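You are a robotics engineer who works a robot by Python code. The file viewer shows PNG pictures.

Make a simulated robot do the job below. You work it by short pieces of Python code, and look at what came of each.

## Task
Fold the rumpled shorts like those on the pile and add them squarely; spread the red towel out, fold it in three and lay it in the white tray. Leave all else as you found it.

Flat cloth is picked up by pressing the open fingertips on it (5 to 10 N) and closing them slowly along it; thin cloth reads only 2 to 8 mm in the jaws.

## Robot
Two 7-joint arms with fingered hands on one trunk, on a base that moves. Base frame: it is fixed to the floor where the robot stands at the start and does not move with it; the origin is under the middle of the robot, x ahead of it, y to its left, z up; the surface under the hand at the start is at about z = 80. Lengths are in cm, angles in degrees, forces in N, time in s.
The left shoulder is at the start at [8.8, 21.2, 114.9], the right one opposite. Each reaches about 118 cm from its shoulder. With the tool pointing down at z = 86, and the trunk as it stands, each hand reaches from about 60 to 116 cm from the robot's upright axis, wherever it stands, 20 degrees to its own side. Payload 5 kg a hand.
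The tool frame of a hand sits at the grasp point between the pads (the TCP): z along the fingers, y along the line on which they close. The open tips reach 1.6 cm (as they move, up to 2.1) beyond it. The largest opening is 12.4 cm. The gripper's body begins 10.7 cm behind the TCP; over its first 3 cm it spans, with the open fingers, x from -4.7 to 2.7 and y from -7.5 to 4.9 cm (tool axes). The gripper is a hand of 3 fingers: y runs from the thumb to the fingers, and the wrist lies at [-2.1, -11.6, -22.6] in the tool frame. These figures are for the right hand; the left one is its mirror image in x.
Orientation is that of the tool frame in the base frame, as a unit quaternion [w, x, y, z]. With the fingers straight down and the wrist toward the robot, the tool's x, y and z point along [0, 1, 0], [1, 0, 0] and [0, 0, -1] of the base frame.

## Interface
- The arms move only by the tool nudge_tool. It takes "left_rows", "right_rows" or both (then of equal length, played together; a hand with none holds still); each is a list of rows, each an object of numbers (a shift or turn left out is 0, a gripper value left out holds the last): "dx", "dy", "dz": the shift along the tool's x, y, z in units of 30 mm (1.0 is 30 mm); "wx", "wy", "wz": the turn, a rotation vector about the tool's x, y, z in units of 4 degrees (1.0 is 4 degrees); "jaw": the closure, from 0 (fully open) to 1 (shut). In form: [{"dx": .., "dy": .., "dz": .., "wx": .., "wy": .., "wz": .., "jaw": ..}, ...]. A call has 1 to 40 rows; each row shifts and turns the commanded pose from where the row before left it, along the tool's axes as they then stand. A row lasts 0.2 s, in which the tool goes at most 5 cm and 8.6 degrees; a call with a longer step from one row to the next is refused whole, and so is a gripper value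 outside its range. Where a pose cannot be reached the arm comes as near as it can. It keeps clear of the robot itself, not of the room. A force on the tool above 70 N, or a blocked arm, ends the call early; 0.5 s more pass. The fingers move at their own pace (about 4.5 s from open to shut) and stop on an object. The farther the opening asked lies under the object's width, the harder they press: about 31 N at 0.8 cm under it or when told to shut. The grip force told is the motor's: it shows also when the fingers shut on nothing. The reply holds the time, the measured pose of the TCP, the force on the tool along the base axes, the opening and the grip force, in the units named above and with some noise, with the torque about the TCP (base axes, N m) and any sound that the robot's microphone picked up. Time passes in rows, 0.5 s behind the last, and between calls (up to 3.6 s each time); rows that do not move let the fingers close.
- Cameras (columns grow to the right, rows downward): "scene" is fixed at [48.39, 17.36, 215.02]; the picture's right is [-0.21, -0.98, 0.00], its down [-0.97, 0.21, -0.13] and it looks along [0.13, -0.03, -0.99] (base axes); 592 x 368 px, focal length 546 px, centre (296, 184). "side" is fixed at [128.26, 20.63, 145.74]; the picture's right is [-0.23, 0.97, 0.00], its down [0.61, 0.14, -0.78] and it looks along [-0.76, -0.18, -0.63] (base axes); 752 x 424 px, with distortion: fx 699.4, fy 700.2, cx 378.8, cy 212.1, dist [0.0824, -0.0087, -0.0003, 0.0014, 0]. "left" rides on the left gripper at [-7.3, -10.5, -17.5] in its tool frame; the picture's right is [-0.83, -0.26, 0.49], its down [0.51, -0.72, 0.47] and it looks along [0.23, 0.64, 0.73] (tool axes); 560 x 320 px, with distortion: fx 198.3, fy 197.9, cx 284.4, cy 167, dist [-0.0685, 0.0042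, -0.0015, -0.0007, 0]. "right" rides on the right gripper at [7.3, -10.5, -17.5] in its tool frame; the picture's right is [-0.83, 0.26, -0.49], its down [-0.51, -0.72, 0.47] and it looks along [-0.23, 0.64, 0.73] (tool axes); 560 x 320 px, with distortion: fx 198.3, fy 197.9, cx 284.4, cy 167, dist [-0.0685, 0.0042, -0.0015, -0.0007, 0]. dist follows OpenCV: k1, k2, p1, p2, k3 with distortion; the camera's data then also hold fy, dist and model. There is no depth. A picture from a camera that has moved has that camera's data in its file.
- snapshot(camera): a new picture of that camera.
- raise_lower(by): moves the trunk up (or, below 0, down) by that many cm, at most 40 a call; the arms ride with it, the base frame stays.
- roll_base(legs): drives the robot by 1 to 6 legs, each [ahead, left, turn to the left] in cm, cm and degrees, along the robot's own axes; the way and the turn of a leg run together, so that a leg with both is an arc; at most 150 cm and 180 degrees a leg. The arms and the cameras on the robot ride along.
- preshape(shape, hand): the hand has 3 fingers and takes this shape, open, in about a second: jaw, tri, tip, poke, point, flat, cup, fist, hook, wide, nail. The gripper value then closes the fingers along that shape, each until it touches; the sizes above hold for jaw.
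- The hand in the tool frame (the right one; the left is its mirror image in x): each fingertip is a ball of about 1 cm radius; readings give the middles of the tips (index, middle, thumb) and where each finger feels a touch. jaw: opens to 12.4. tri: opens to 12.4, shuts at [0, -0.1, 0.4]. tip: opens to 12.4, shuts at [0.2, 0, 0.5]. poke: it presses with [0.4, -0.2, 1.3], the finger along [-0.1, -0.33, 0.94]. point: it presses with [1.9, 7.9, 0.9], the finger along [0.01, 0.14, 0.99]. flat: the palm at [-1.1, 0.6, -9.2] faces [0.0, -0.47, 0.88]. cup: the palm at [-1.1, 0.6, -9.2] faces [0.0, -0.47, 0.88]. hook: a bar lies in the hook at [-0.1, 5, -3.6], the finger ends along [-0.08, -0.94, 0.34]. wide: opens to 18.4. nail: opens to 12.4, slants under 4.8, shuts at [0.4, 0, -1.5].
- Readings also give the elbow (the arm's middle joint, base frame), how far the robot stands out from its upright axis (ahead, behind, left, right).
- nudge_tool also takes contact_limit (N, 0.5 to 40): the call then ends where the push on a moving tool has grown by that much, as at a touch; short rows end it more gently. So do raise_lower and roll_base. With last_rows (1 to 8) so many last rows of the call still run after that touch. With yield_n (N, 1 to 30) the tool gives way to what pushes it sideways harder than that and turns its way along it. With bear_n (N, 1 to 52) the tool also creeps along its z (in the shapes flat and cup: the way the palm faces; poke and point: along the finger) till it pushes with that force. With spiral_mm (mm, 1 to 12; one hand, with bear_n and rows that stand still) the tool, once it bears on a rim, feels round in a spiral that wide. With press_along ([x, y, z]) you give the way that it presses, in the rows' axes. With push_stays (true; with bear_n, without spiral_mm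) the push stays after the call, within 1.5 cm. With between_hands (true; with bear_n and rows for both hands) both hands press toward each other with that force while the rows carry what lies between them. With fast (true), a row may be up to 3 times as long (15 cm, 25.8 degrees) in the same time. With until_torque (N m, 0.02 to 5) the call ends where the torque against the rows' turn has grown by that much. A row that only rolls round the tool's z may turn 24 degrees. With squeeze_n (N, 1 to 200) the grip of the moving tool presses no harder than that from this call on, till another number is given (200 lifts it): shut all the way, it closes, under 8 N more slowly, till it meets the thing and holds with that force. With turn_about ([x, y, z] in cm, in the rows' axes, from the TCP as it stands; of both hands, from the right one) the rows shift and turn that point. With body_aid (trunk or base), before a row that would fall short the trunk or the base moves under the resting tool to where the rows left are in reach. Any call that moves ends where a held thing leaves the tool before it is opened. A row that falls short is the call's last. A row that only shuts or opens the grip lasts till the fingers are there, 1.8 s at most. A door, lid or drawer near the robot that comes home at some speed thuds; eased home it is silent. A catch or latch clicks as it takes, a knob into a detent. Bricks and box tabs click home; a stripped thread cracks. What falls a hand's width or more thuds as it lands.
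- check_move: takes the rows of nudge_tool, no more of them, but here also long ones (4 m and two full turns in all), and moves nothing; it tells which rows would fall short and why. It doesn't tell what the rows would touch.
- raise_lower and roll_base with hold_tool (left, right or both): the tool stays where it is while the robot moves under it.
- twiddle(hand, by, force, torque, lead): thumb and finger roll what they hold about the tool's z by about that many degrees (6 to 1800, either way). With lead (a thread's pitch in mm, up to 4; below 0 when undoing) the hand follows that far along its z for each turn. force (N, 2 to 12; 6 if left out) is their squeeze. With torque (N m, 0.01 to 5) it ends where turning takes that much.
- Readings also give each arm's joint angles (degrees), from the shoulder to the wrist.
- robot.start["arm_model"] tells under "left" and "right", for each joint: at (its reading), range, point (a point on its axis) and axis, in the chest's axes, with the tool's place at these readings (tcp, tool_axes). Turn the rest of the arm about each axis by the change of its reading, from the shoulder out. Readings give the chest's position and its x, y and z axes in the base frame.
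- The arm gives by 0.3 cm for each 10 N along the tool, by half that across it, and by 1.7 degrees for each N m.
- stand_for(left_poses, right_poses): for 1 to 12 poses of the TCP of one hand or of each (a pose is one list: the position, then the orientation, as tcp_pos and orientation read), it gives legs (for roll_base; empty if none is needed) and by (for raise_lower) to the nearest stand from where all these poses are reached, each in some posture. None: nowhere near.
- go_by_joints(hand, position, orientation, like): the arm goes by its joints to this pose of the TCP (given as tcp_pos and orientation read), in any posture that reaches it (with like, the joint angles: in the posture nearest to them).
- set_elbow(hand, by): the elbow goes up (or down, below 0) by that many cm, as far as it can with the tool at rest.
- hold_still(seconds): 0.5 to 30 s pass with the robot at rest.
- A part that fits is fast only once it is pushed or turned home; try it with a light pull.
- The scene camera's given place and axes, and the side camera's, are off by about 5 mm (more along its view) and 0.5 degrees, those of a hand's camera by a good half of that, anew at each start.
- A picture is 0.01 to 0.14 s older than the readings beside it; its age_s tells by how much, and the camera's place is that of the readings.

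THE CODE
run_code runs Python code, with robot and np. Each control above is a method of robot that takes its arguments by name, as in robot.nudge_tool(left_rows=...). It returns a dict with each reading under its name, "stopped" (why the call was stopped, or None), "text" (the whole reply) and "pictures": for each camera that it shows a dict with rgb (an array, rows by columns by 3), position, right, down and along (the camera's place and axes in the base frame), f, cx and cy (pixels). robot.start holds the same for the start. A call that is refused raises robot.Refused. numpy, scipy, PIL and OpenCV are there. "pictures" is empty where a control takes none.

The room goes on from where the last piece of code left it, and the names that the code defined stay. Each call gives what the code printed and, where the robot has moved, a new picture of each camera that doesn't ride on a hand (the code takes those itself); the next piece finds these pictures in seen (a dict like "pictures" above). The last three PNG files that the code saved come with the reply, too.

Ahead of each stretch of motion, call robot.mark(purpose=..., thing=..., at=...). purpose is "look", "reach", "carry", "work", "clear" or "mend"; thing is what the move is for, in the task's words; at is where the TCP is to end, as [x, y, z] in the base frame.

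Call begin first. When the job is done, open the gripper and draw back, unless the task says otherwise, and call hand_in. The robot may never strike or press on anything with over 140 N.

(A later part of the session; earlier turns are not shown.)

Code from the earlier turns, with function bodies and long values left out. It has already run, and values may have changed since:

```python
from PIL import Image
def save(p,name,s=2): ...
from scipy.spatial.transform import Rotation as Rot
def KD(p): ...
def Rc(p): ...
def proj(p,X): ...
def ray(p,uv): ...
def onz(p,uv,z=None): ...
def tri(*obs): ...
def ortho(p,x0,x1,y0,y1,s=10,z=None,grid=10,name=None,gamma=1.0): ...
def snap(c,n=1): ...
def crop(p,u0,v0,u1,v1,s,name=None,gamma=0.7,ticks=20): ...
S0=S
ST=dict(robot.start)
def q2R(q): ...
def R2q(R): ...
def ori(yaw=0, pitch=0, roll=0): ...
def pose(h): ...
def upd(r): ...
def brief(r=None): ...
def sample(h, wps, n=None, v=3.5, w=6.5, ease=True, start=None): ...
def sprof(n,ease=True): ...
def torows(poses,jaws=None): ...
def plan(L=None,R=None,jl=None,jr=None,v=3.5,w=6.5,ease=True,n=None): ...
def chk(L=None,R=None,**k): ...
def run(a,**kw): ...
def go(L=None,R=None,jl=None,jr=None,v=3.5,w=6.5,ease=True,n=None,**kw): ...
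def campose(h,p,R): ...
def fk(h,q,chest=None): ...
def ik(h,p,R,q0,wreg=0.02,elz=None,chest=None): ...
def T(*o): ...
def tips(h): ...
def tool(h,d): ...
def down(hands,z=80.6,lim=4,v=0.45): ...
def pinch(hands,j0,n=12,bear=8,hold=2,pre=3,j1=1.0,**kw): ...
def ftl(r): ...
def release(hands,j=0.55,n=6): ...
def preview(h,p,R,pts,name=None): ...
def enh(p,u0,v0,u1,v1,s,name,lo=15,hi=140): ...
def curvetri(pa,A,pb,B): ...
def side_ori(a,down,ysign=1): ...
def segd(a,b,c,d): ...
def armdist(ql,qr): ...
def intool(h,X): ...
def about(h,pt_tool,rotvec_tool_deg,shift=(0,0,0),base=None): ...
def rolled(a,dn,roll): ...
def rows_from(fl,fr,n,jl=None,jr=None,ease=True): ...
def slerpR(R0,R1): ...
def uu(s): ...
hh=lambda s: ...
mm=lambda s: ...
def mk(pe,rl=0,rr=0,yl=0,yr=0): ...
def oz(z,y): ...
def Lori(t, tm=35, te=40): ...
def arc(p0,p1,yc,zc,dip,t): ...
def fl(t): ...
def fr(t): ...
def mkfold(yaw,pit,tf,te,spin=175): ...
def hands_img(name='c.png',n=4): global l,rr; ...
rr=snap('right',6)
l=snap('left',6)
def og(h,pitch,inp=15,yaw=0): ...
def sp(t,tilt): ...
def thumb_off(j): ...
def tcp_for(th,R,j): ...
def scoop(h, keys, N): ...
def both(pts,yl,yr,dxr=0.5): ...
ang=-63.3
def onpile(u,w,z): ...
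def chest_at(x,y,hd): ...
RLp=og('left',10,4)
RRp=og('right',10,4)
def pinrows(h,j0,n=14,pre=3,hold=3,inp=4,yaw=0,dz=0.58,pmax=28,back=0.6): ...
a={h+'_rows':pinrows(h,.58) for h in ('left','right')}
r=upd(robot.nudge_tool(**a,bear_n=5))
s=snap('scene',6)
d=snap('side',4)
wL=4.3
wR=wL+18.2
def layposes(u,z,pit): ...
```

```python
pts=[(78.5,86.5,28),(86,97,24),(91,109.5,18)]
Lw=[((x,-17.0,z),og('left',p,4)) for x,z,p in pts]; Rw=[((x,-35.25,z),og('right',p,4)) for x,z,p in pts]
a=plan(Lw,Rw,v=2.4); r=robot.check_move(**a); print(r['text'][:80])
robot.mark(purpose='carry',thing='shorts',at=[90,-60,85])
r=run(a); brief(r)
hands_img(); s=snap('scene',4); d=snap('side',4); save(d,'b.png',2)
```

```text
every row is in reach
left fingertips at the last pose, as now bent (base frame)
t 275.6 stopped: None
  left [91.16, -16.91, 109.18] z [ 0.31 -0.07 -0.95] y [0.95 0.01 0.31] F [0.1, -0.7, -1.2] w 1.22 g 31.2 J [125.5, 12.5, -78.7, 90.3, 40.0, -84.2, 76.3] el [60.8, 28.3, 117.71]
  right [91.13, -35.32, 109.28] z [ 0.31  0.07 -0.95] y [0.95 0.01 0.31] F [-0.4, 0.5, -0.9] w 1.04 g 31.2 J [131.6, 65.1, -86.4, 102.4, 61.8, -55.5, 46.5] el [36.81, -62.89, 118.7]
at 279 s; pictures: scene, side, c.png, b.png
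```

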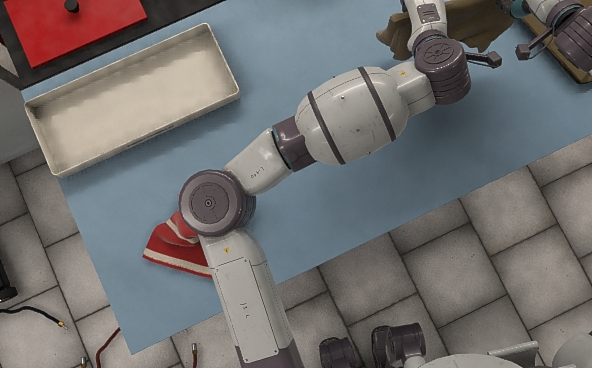

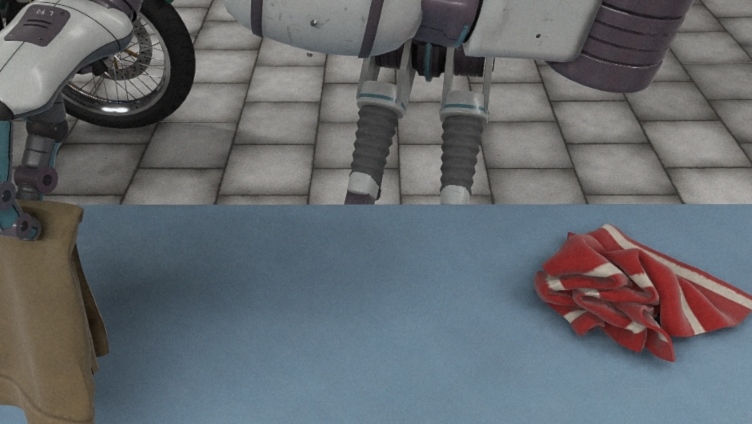

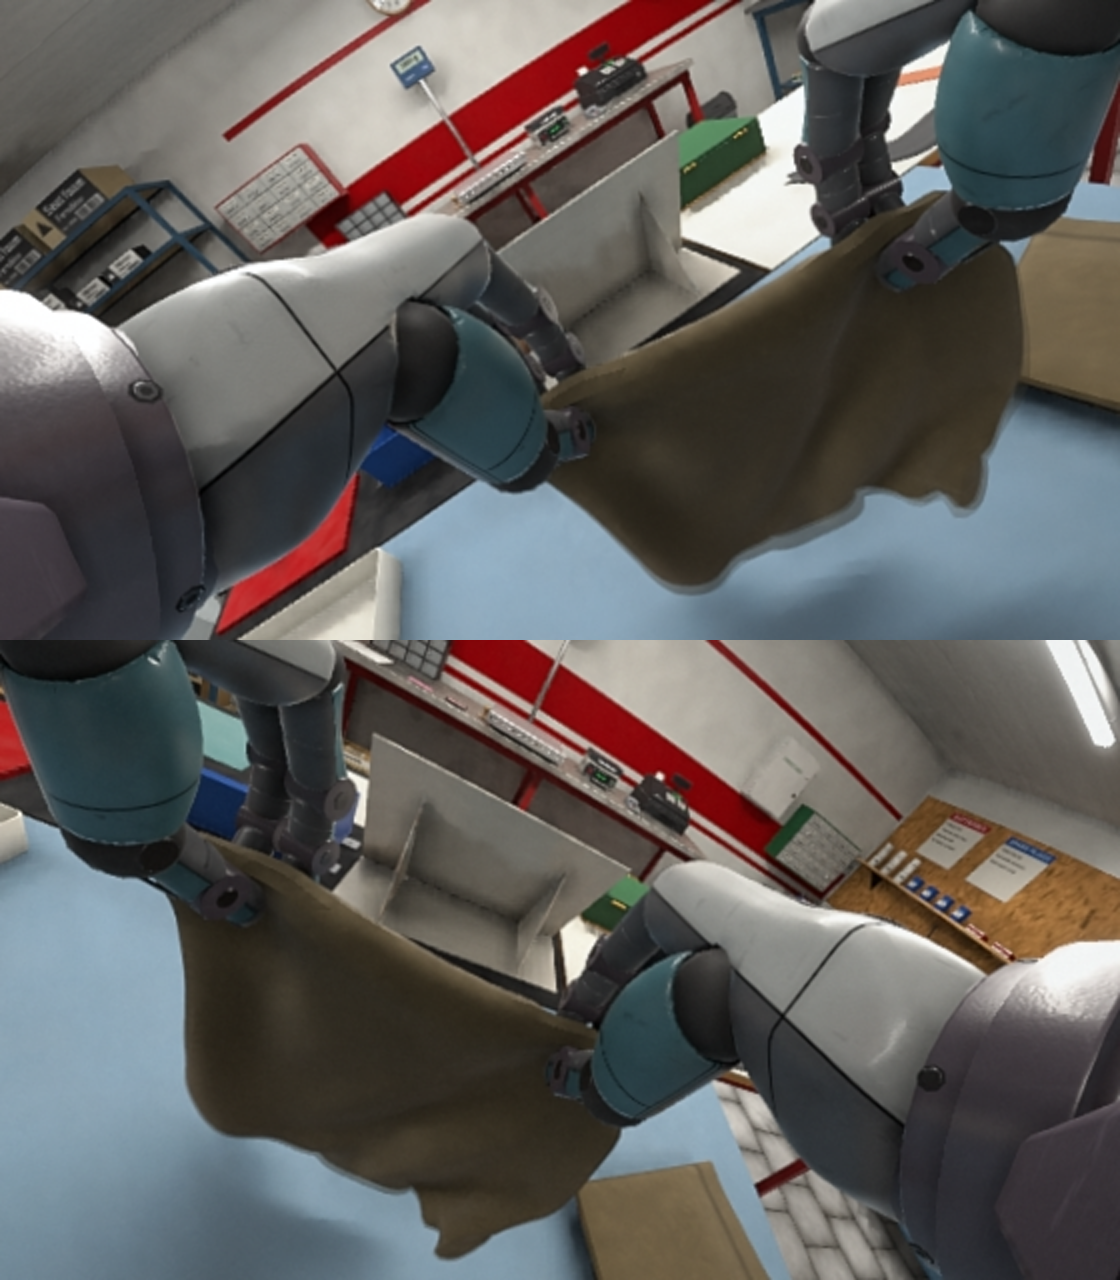

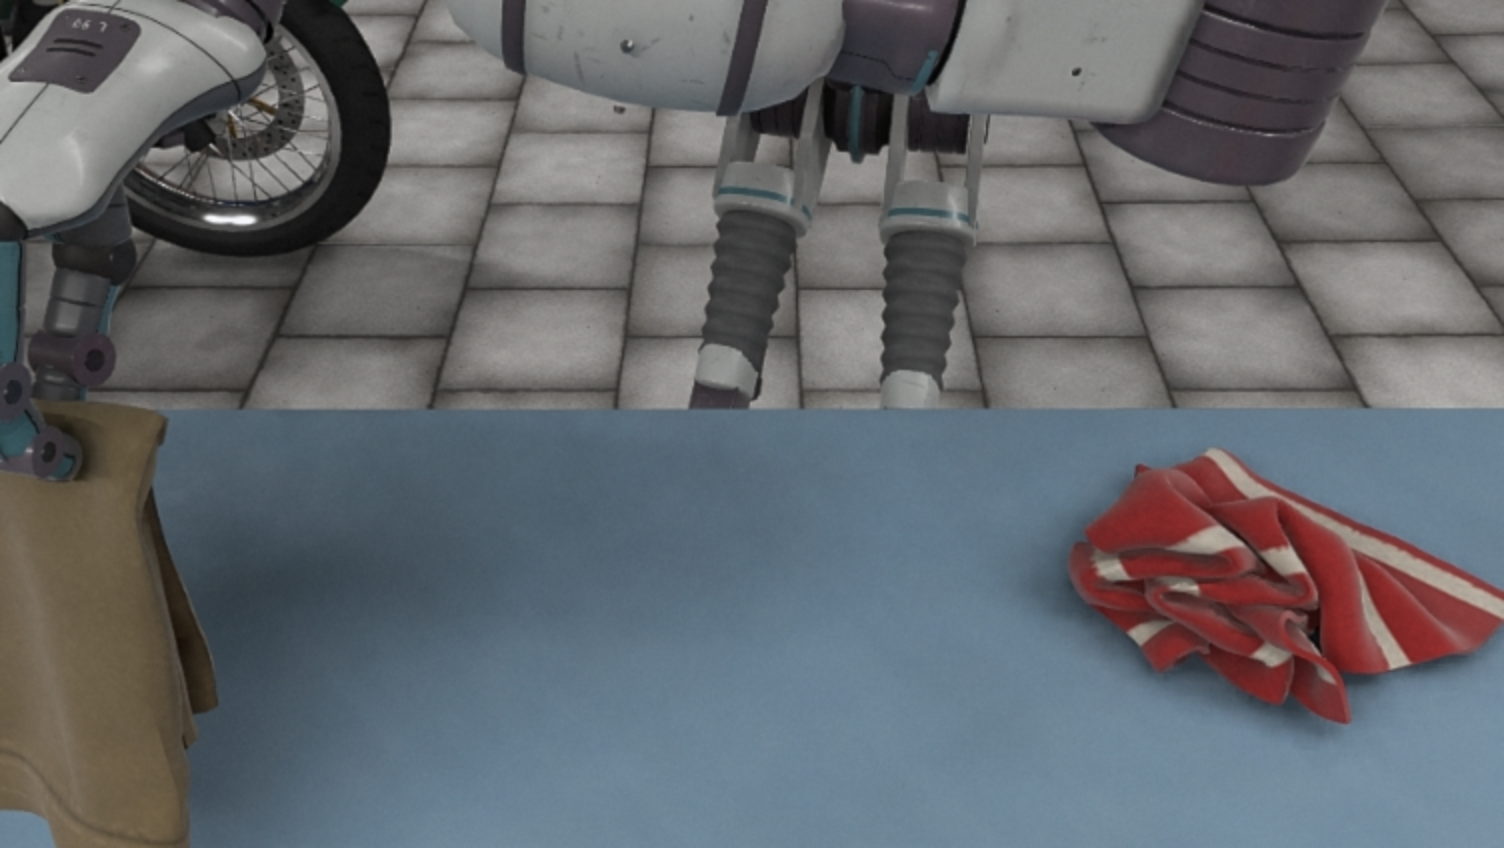

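```python
def leg_to(x,y,hd):
    bx,by,bh=ST['robot x, y, heading']; th=np.radians(hd-bh); k=np.sinc(th/2/np.pi); m=np.radians(bh)+th/2
    v=np.array([x-bx,y-by]); return [float((v[0]*np.cos(m)+v[1]*np.sin(m))/k),float((-v[0]*np.sin(m)+v[1]*np.cos(m))/k),float(hd-bh)]
lg=leg_to(16,-18,-26); print(lg)
robot.mark(purpose='carry',thing='shorts',at=[90,-60,85])
r=upd(robot.roll_base(legs=[lg])); brief(r); print(ST['robot x, y, heading'])
hands_img(n=3); s=snap('scene',4)
ims=[ortho(p,68,118,-92,-42,14,z=82.5,grid=5,gamma=.75) for p in (l,rr)]
Image.fromarray(np.hstack(ims)).save('a.png')
```

```text
[15.418048440515422, -15.35545159455729, -26.2]
t 280.9 stopped: None
  left [86.1, -71.57, 109.31] z [ 0.24 -0.21 -0.95] y [ 0.85 -0.42  0.31] F [-0.4, -0.5, -1.3] w 1.21 g 30.7 J [125.5, 12.6, -78.7, 90.4, 40.0, -84.2, 76.4] el [79.09, -17.69, 117.69]
  right [77.83, -87.96, 109.41] z [ 0.31 -0.08 -0.95] y [ 0.85 -0.42  0.31] F [0.0, 1.1, -0.6] w 0.97 g 30.4 J [131.5, 65.1, -86.4, 102.3, 62.2, -55.6, 46.5] el [16.91, -88.68, 118.7]
[16.55, -18.43, -26.6]
at 284 s; pictures: scene, side, c.png, a.png
```

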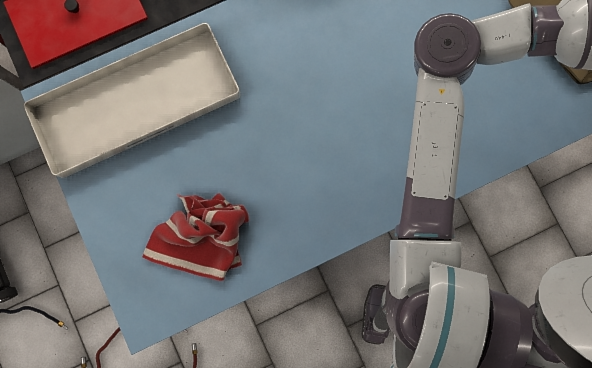

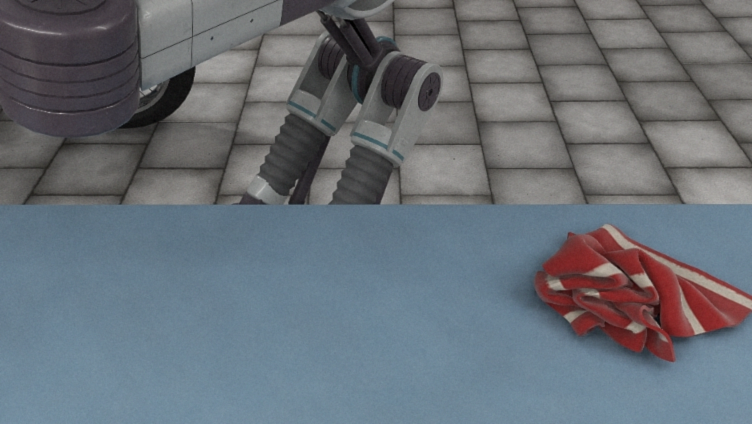

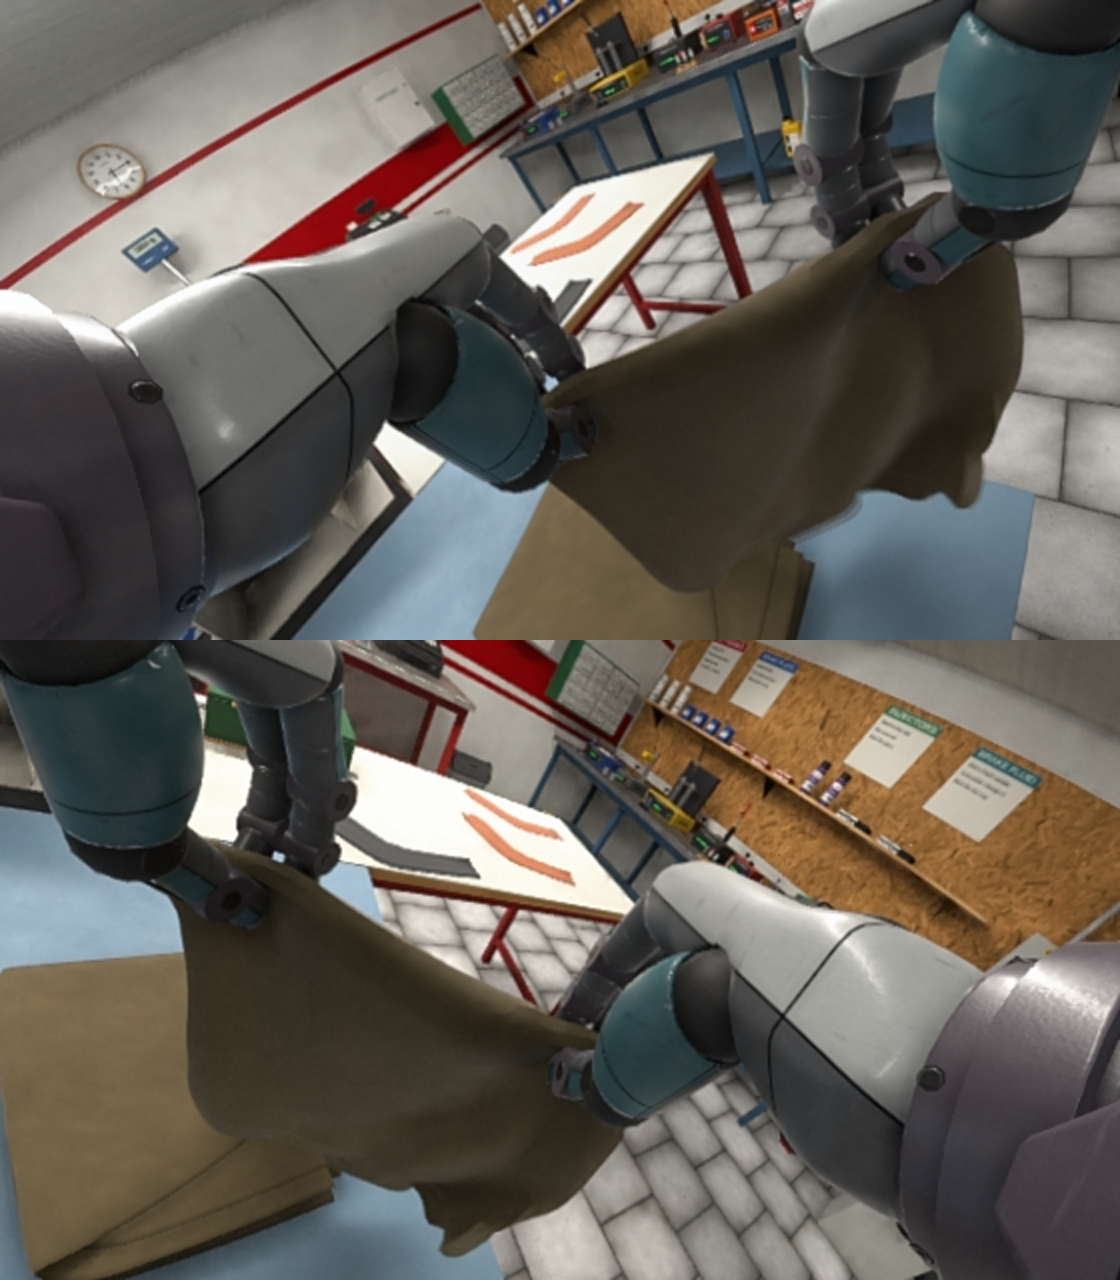

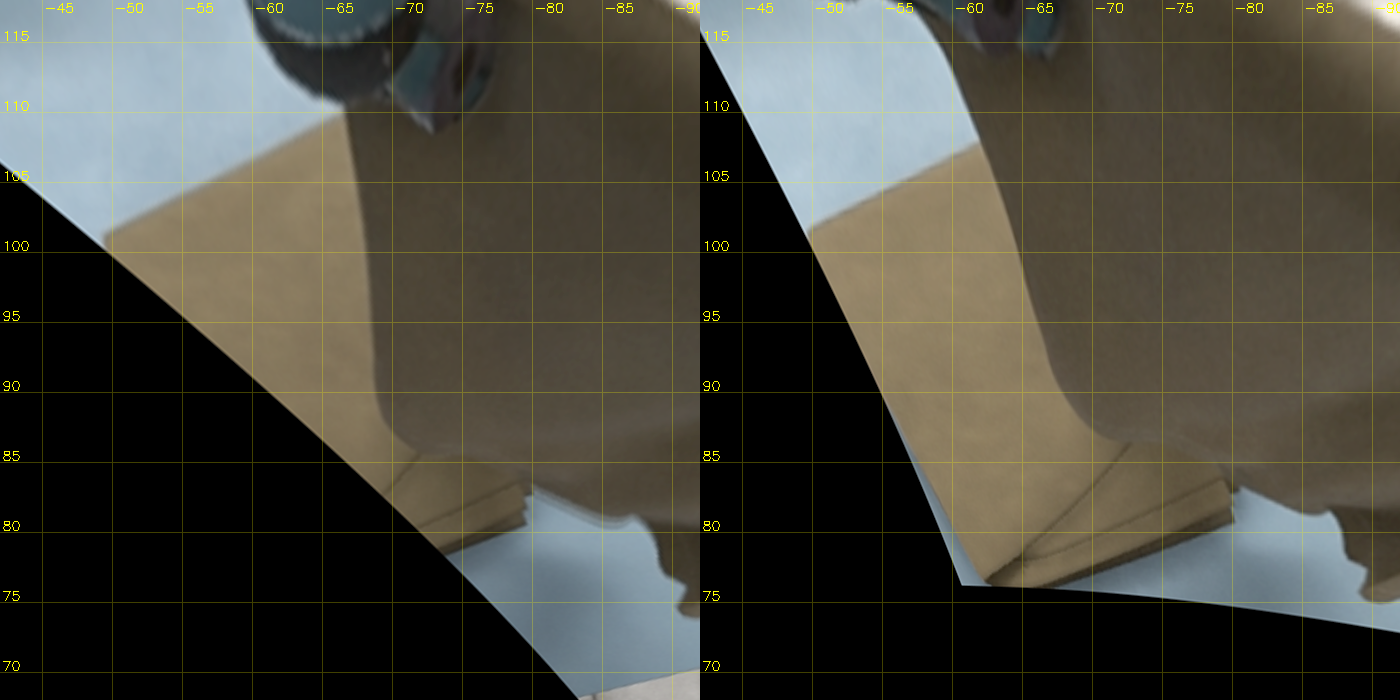

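```python
PO=np.array([101.2,-49.7]); ang=-62.8; dd=np.array([np.cos(np.radians(ang)),np.sin(np.radians(ang))]); ww=np.array([dd[1],-dd[0]])
pL,RL0=pose('left'); pR,RR0=pose('right'); gap=18.3
wL=4.25; wR=wL+gap
m0=(pL+pR)/2; y0=np.degrees(np.arctan2(*(pR-pL)[1::-1]))+90
m1=onpile(28,(wL+wR)/2,109.3); print(m0,y0,m1)
def carry(h):
    def f(t):
        t=float(np.clip(t,0,1)); m=m0+(m1-m0)*t; y=y0+(ang-y0)*t; lat=np.array([-np.sin(np.radians(y)),np.cos(np.radians(y)),0])
        return m+lat*gap/2*(1 if h=='left' else -1), og(h,18+2*t,4,y)
    return f
a=rows_from(carry('left'),carry('right'),14)
r=robot.check_move(**a); print(r['text'][:400])
if 'every row' in r['text']:
    robot.mark(purpose='carry',thing='shorts',at=[float(x) for x in onpile(3,13.4,85).round(1)])
    r=run(a); brief(r)
    hands_img(n=3)
    ims=[ortho(p,68,118,-92,-42,14,z=82.7,grid=5,gamma=.75) for p in (l,rr)]
    Image.fromarray(np.hstack(ims)).save('a.png')
```

```text
[ 81.965 -79.765 109.36 ] -26.7744136295929 [102.08056256 -80.72877067 109.3       ]
max step 2.04 max turn 2.91
every row is in reach
left fingertips at the last pose, as now bent (base frame): [[110.1, -78.6, 109.5], [112.3, -77.3, 109.3], [109.6, -76.1, 108.9]]
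right fingertips at the last pose, as now bent (base frame): [[95.3, -86.2, 109.3], [93.2, -87.2, 109.2], [93.5, -84.3, 108.7]]
t 287.8 stopped: None
  left [110.3, -76.57, 109.19] z [ 0.09 -0.33 -0.94] y [ 0.43 -0.84  0.34] F [-1.0, -0.6, -1.3] w 1.17 g 30.8 J [124.3, 0.1, -62.5, 26.9, 83.5, -48.6, -16.4] el [75.0, -27.0, 117.58]
  right [93.96, -85.09, 109.18] z [ 0.22 -0.26 -0.94] y [ 0.43 -0.84  0.34] F [0.9, 0.8, -1.2] w 0.77 g 30.7 J [131.6, 36.2, -89.6, 81.5, 40.7, -83.6, 82.6] el [39.6, -81.61, 121.0]
at 290 s; pictures: scene, side, c.png, a.png
```

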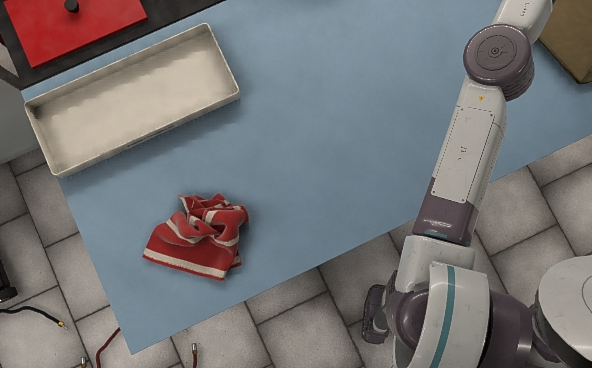

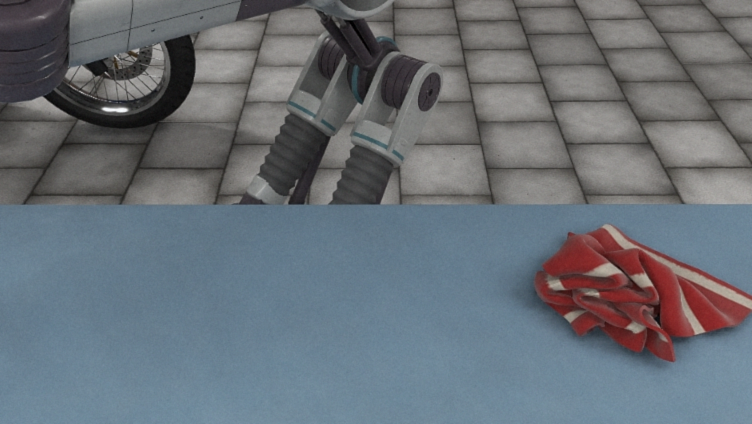

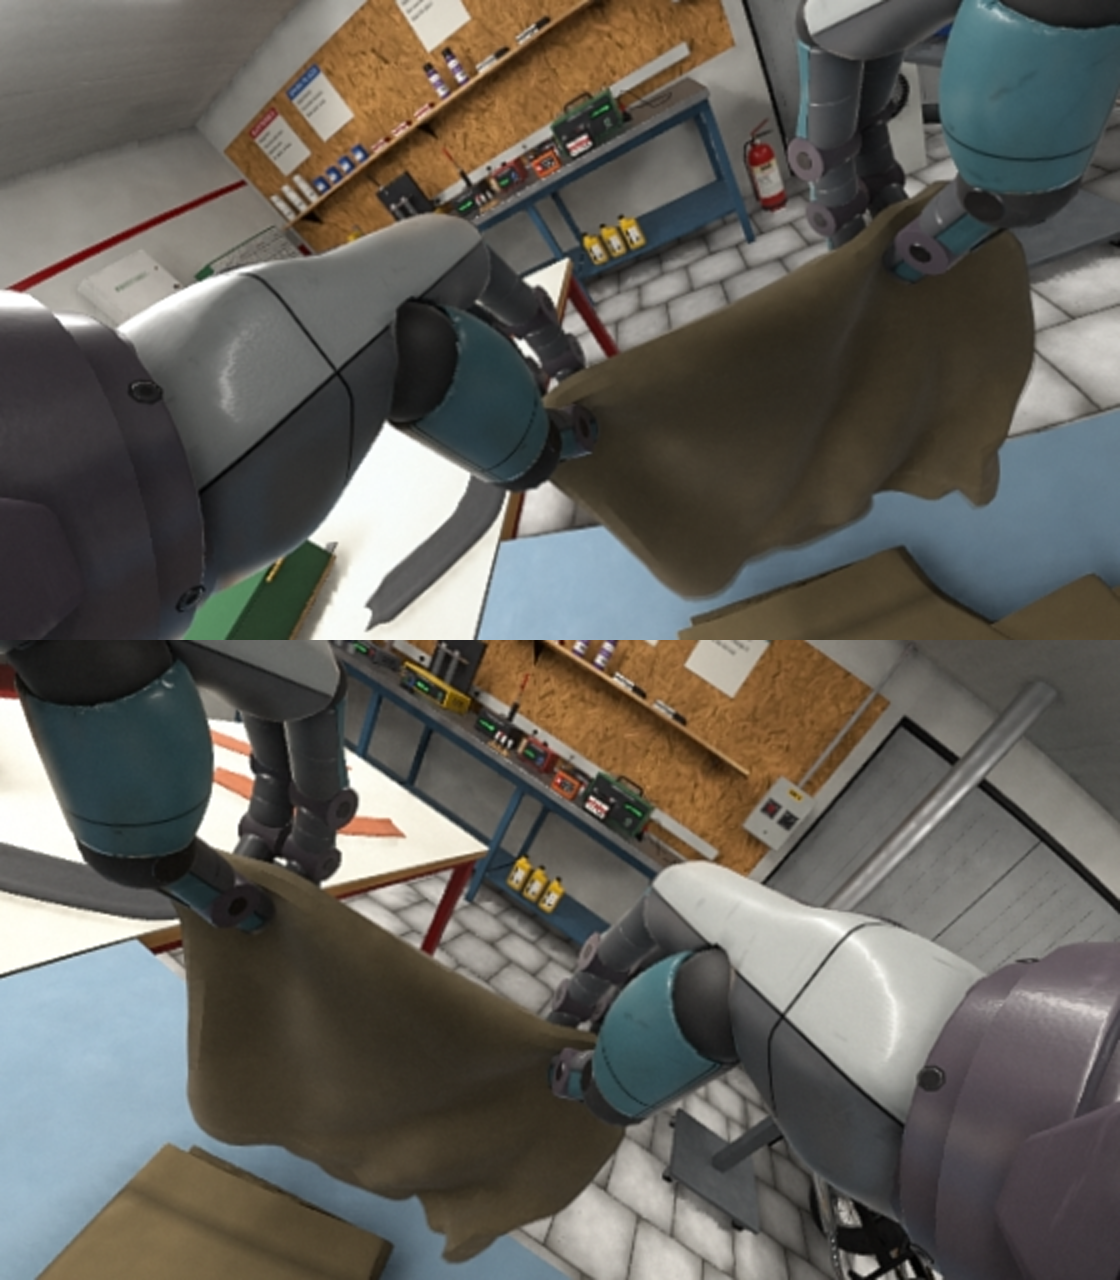

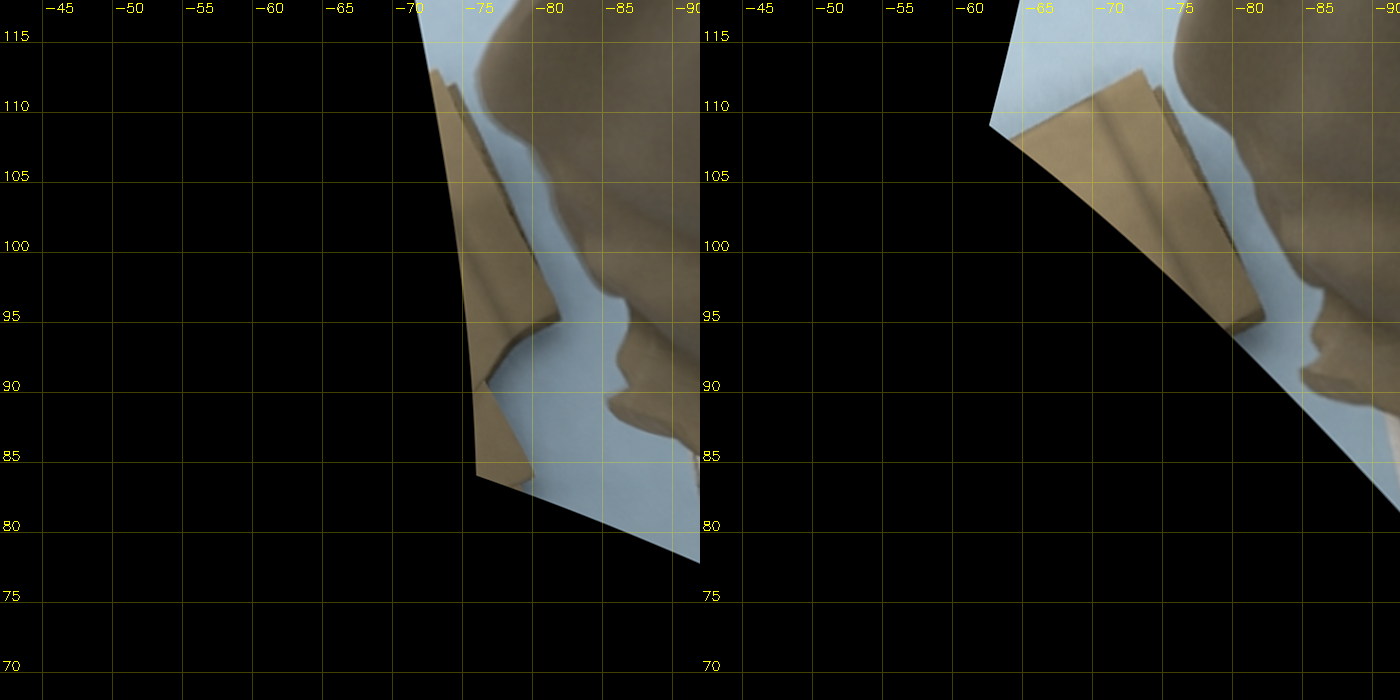

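```python
path=[(26,105.6,22),(21,99.4,26),(13,92.9,30),(6.3,87.3,32),(3.2,85.0,32)]
Lw=[layposes(*k)[0] for k in path]; Rw=[layposes(*k)[1] for k in path]
a=plan(Lw,Rw,v=2.1); r=robot.check_move(**a); print(len(a['left_rows']),r['text'][:400])
if 'every row' in r['text']:
    robot.mark(purpose='carry',thing='shorts',at=[float(x) for x in onpile(3.2,13.4,85).round(1)])
    r=run(a); brief(r)
    hands_img(n=4); s=snap('scene',4)
    ims=[ortho(p,68,118,-92,-42,14,z=83.5,grid=5,gamma=.75) for p in (l,rr)]
    Image.fromarray(np.hstack(ims)).save('a.png'); crop(s,470,0,592,110,7,'b.png')
```

```text
19 every row is in reach
left fingertips at the last pose, as now bent (base frame): [[98.6, -56.4, 85.6], [100.8, -55.1, 85.3], [98.1, -54.2, 84.5]]
right fingertips at the last pose, as now bent (base frame): [[84.3, -63.6, 85.3], [82.1, -65.0, 85.3], [82.3, -62.3, 84.2]]
t 294.3 stopped: None
  left [98.81, -54.54, 85.18] z [ 0.18 -0.5  -0.84] y [ 0.38 -0.75  0.53] F [0.5, -1.3, 1.3] w 0.85 g 31.0 J [92.0, 40.9, -66.2, 93.5, 52.0, -25.1, 20.0] el [76.5, 7.89, 96.6]
  right [82.71, -62.93, 85.18] z [ 0.3  -0.44 -0.84] y [ 0.38 -0.75  0.53] F [0.8, -2.4, 4.5] w 0.77 g 30.9 J [115.4, 31.0, -103.0, 111.8, 15.0, -108.8, 116.3] el [43.11, -79.21, 108.69]
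at 295 s; pictures: scene, side, c.png, a.png, b.png
```

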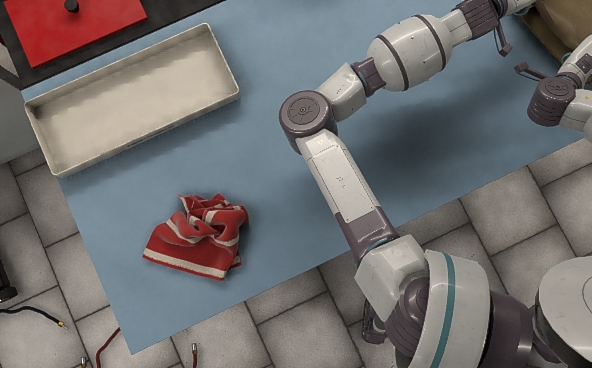

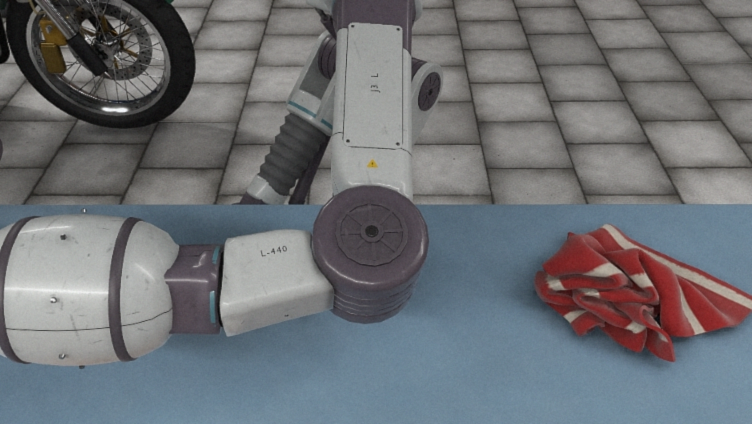

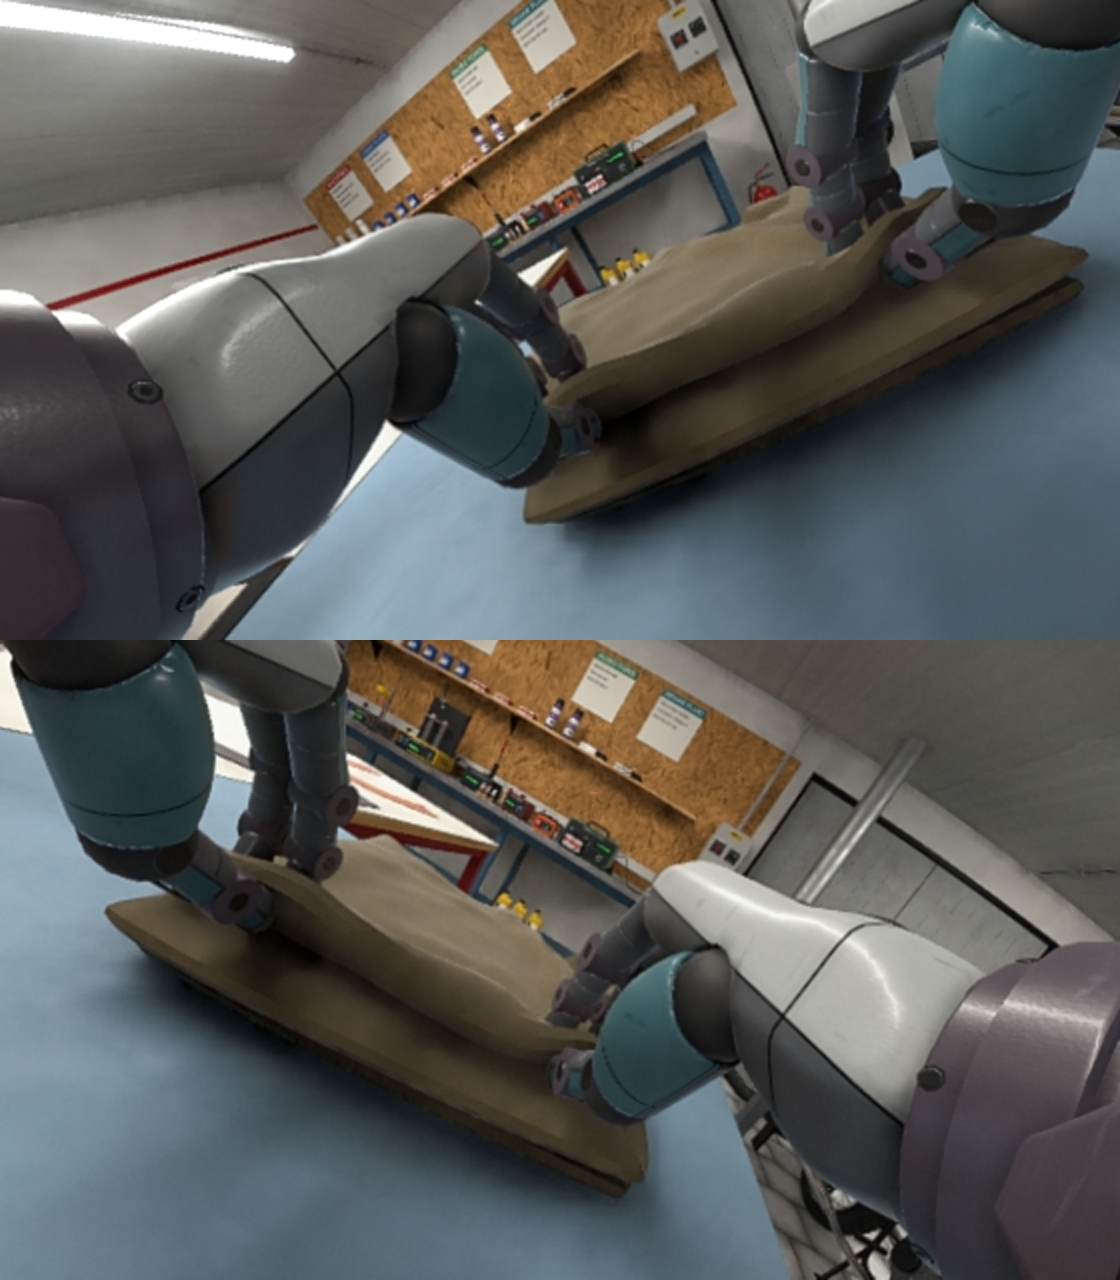

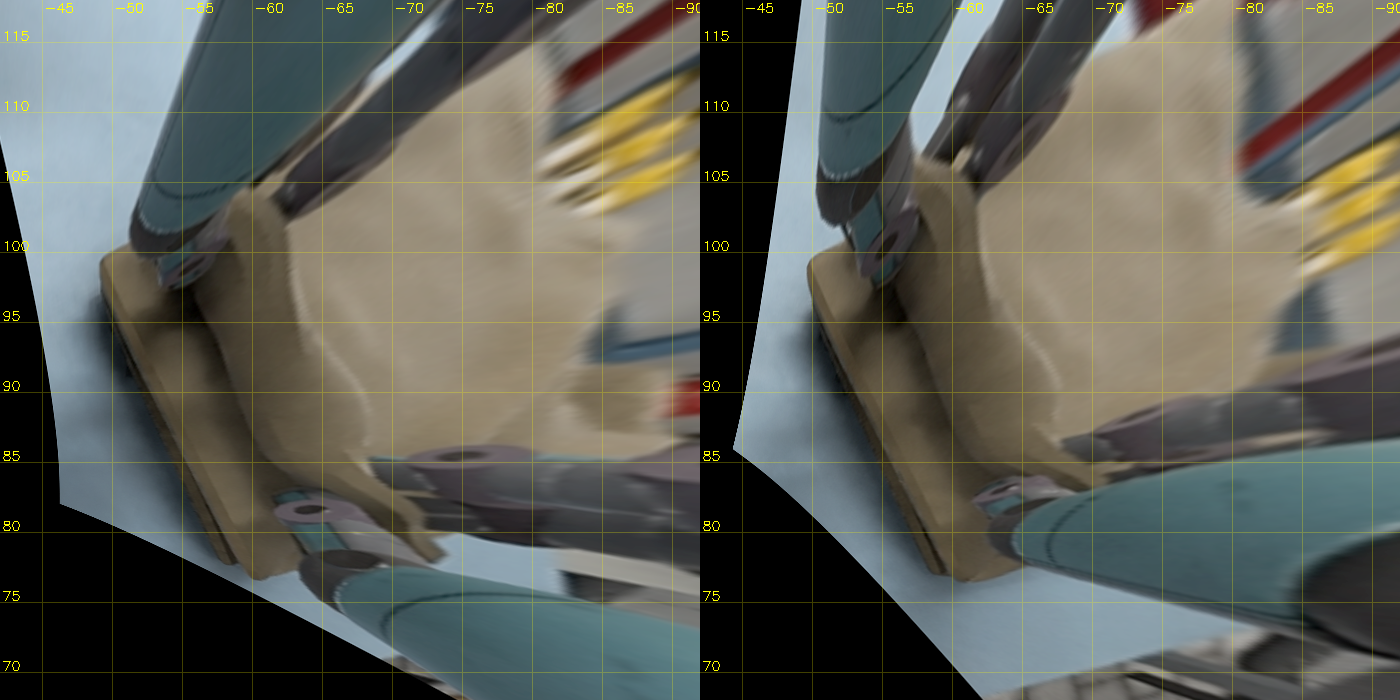

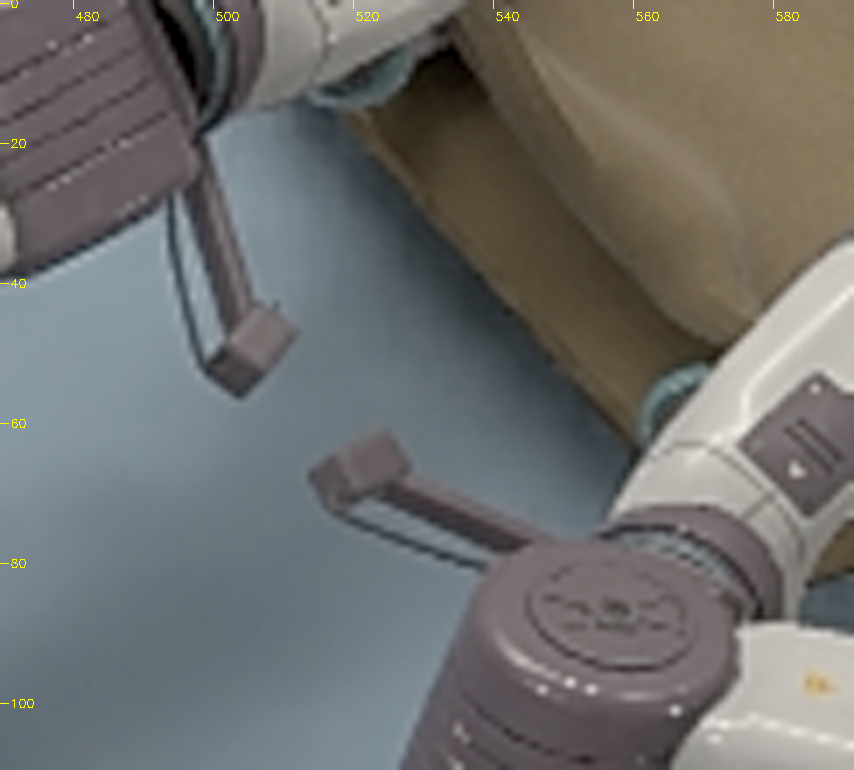

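```python
A=T((l,(263,259)),(rr,(53,136))); B=T((l,(544,128)),(rr,(322,270))); C=T((l,(541,143)),(rr,(313,277)))
def uw(X): v=np.array(X[:2])-PO; return (round(float(v@dd),1),round(float(v@ww),1),round(float(X[2]),1))
print(A,B,C); print(uw(A[0]),uw(B[0]),uw(C[0]))
for h in ('left','right'): print(h,uw(pose(h)[0]),[uw(t) for t in tips(h)])
print('packet ends', [uw(onz(l,(472,95),z)) for z in (85,86,87,88)], [uw(onz(rr,(116,106),z)) for z in (85,86,87,88)])
print('scene pile', [uw(onz(S0,uv,83)) for uv in [(509,0),(535,34),(578,82)]])
enh(l,250,80,560,275,4,'a.png',5,130); enh(rr,40,85,340,290,4,'b.png',5,130)
```

```text
(array([101.2, -50.4,  82.1]), array([0.02, 0.02])) (array([ 76.1, -61.5,  82.8]), array([0.19, 0.19])) (array([ 76.2, -61.9,  81.2]), array([0.18, 0.18]))
(0.6, 0.3, 82.1) (-1.0, 27.7, 82.8) (-0.6, 27.8, 81.2)
left (3.2, 4.3, 85.2) [(4.8, 5.5, 85.7), (4.8, 2.7, 85.4), (2.5, 4.7, 84.6)]
right (3.3, 22.5, 85.2) [(4.7, 21.3, 85.5), (4.9, 24.1, 85.6), (2.7, 22.6, 84.5)]
packet ends [(6.3, 28.3, 85.0), (4.1, 26.5, 86.0), (1.9, 24.7, 87.0), (-0.3, 22.9, 88.0)] [(6.4, 1.1, 85.0), (4.2, 2.6, 86.0), (2.0, 4.2, 87.0), (-0.2, 5.8, 88.0)]
scene pile [(-0.8, 0.7, 83.0), (-1.8, 11.6, 83.0), (-2.0, 27.7, 83.0)]
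at 295 s; pictures: a.png, b.png
```

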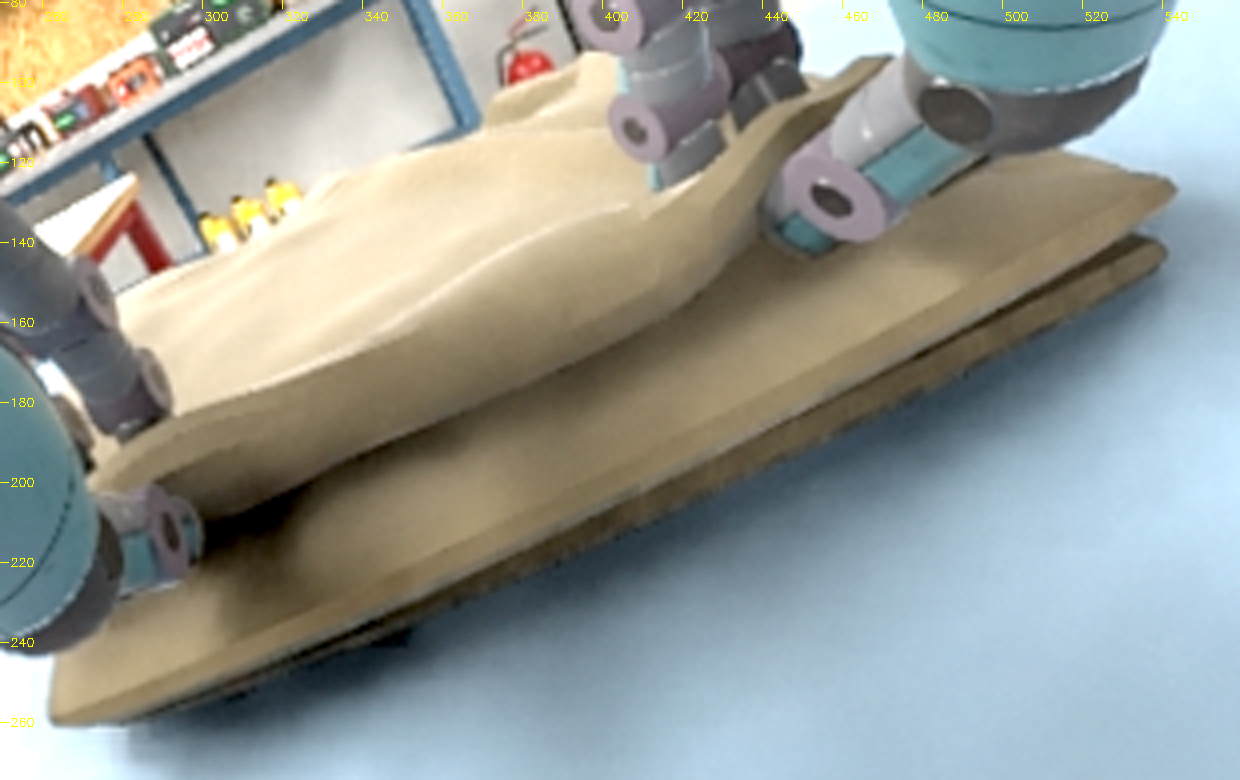

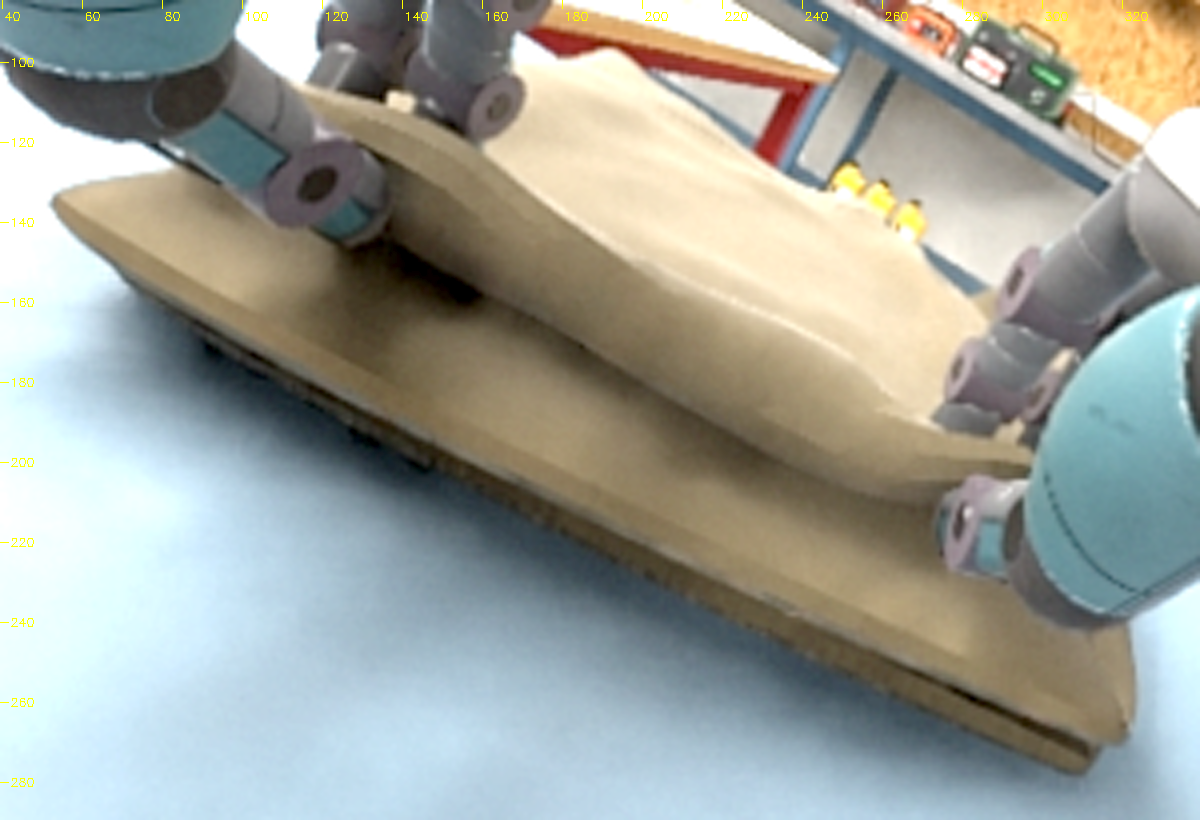

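```python
def lp(h,u,z,pit): return (onpile(u,wL if h=='left' else wR,z),og(h,pit,4,ang))
keys={'left':[(3.0,85.4,32,1),(2.9,85.5,32,1),(2.9,85.8,32,.9),(2.8,86.2,32,.8),(2.6,86.7,31,.7),(2.0,87.3,30,.62),(0.8,88.3,28,.55),(-0.7,90.3,24,.5),(-2,93.3,19,.5),(-3,96.5,13,.5),(-3.6,99,8,.5),(-4,100,5,.5)]}
keys['right']=[(u-0.4*min(i+1,2),z,p,j) for i,(u,z,p,j) in enumerate(keys['left'])]
a={h+'_rows':torows([pose(h)]+[lp(h,*k[:3]) for k in keys[h]],[k[3] for k in keys[h]]) for h in keys}
r=robot.check_move(**a); print(r['text'][:300])
if 'every row' in r['text']:
    robot.mark(purpose='clear',thing='shorts',at=[float(x) for x in onpile(-4,13.4,100).round(1)])
    r=run(a); brief(r)
    hands_img(n=6); s=snap('scene',4)
    ims=[ortho(p,68,118,-92,-42,14,z=84,grid=5,gamma=.75) for p in (l,rr)]
    Image.fromarray(np.hstack(ims)).save('a.png')
```

```text
every row is in reach
left fingertips at the last pose, as now bent (base frame): [[95.3, -50.2, 99.6], [97.6, -48.7, 99.4], [94.8, -47.6, 99.6]]
right fingertips at the last pose, as now bent (base frame): [[80.6, -56.4, 99.4], [78.3, -57.8, 99.3], [78.4, -54.9, 99.4]]
t 298.1 stopped: None
  left [95.58, -48.27, 99.86] z [-0.02 -0.11 -0.99] y [ 0.46 -0.88  0.08] F [0.0, -0.3, -0.1] w 5.96 g 0.0 J [113.2, 41.6, -68.7, 95.4, 76.1, -64.0, 17.3] el [80.3, 6.4, 109.91]
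  right [78.92, -55.68, 99.74] z [ 0.1  -0.05 -0.99] y [ 0.45 -0.89  0.09] F [-0.1, -0.2, 0.5] w 5.81 g 0.1 J [132.7, 32.8, -93.6, 115.6, 58.8, -104.4, 115.6] el [41.79, -80.01, 122.0]
at 298 s; pictures: scene, side, c.png, a.png
```

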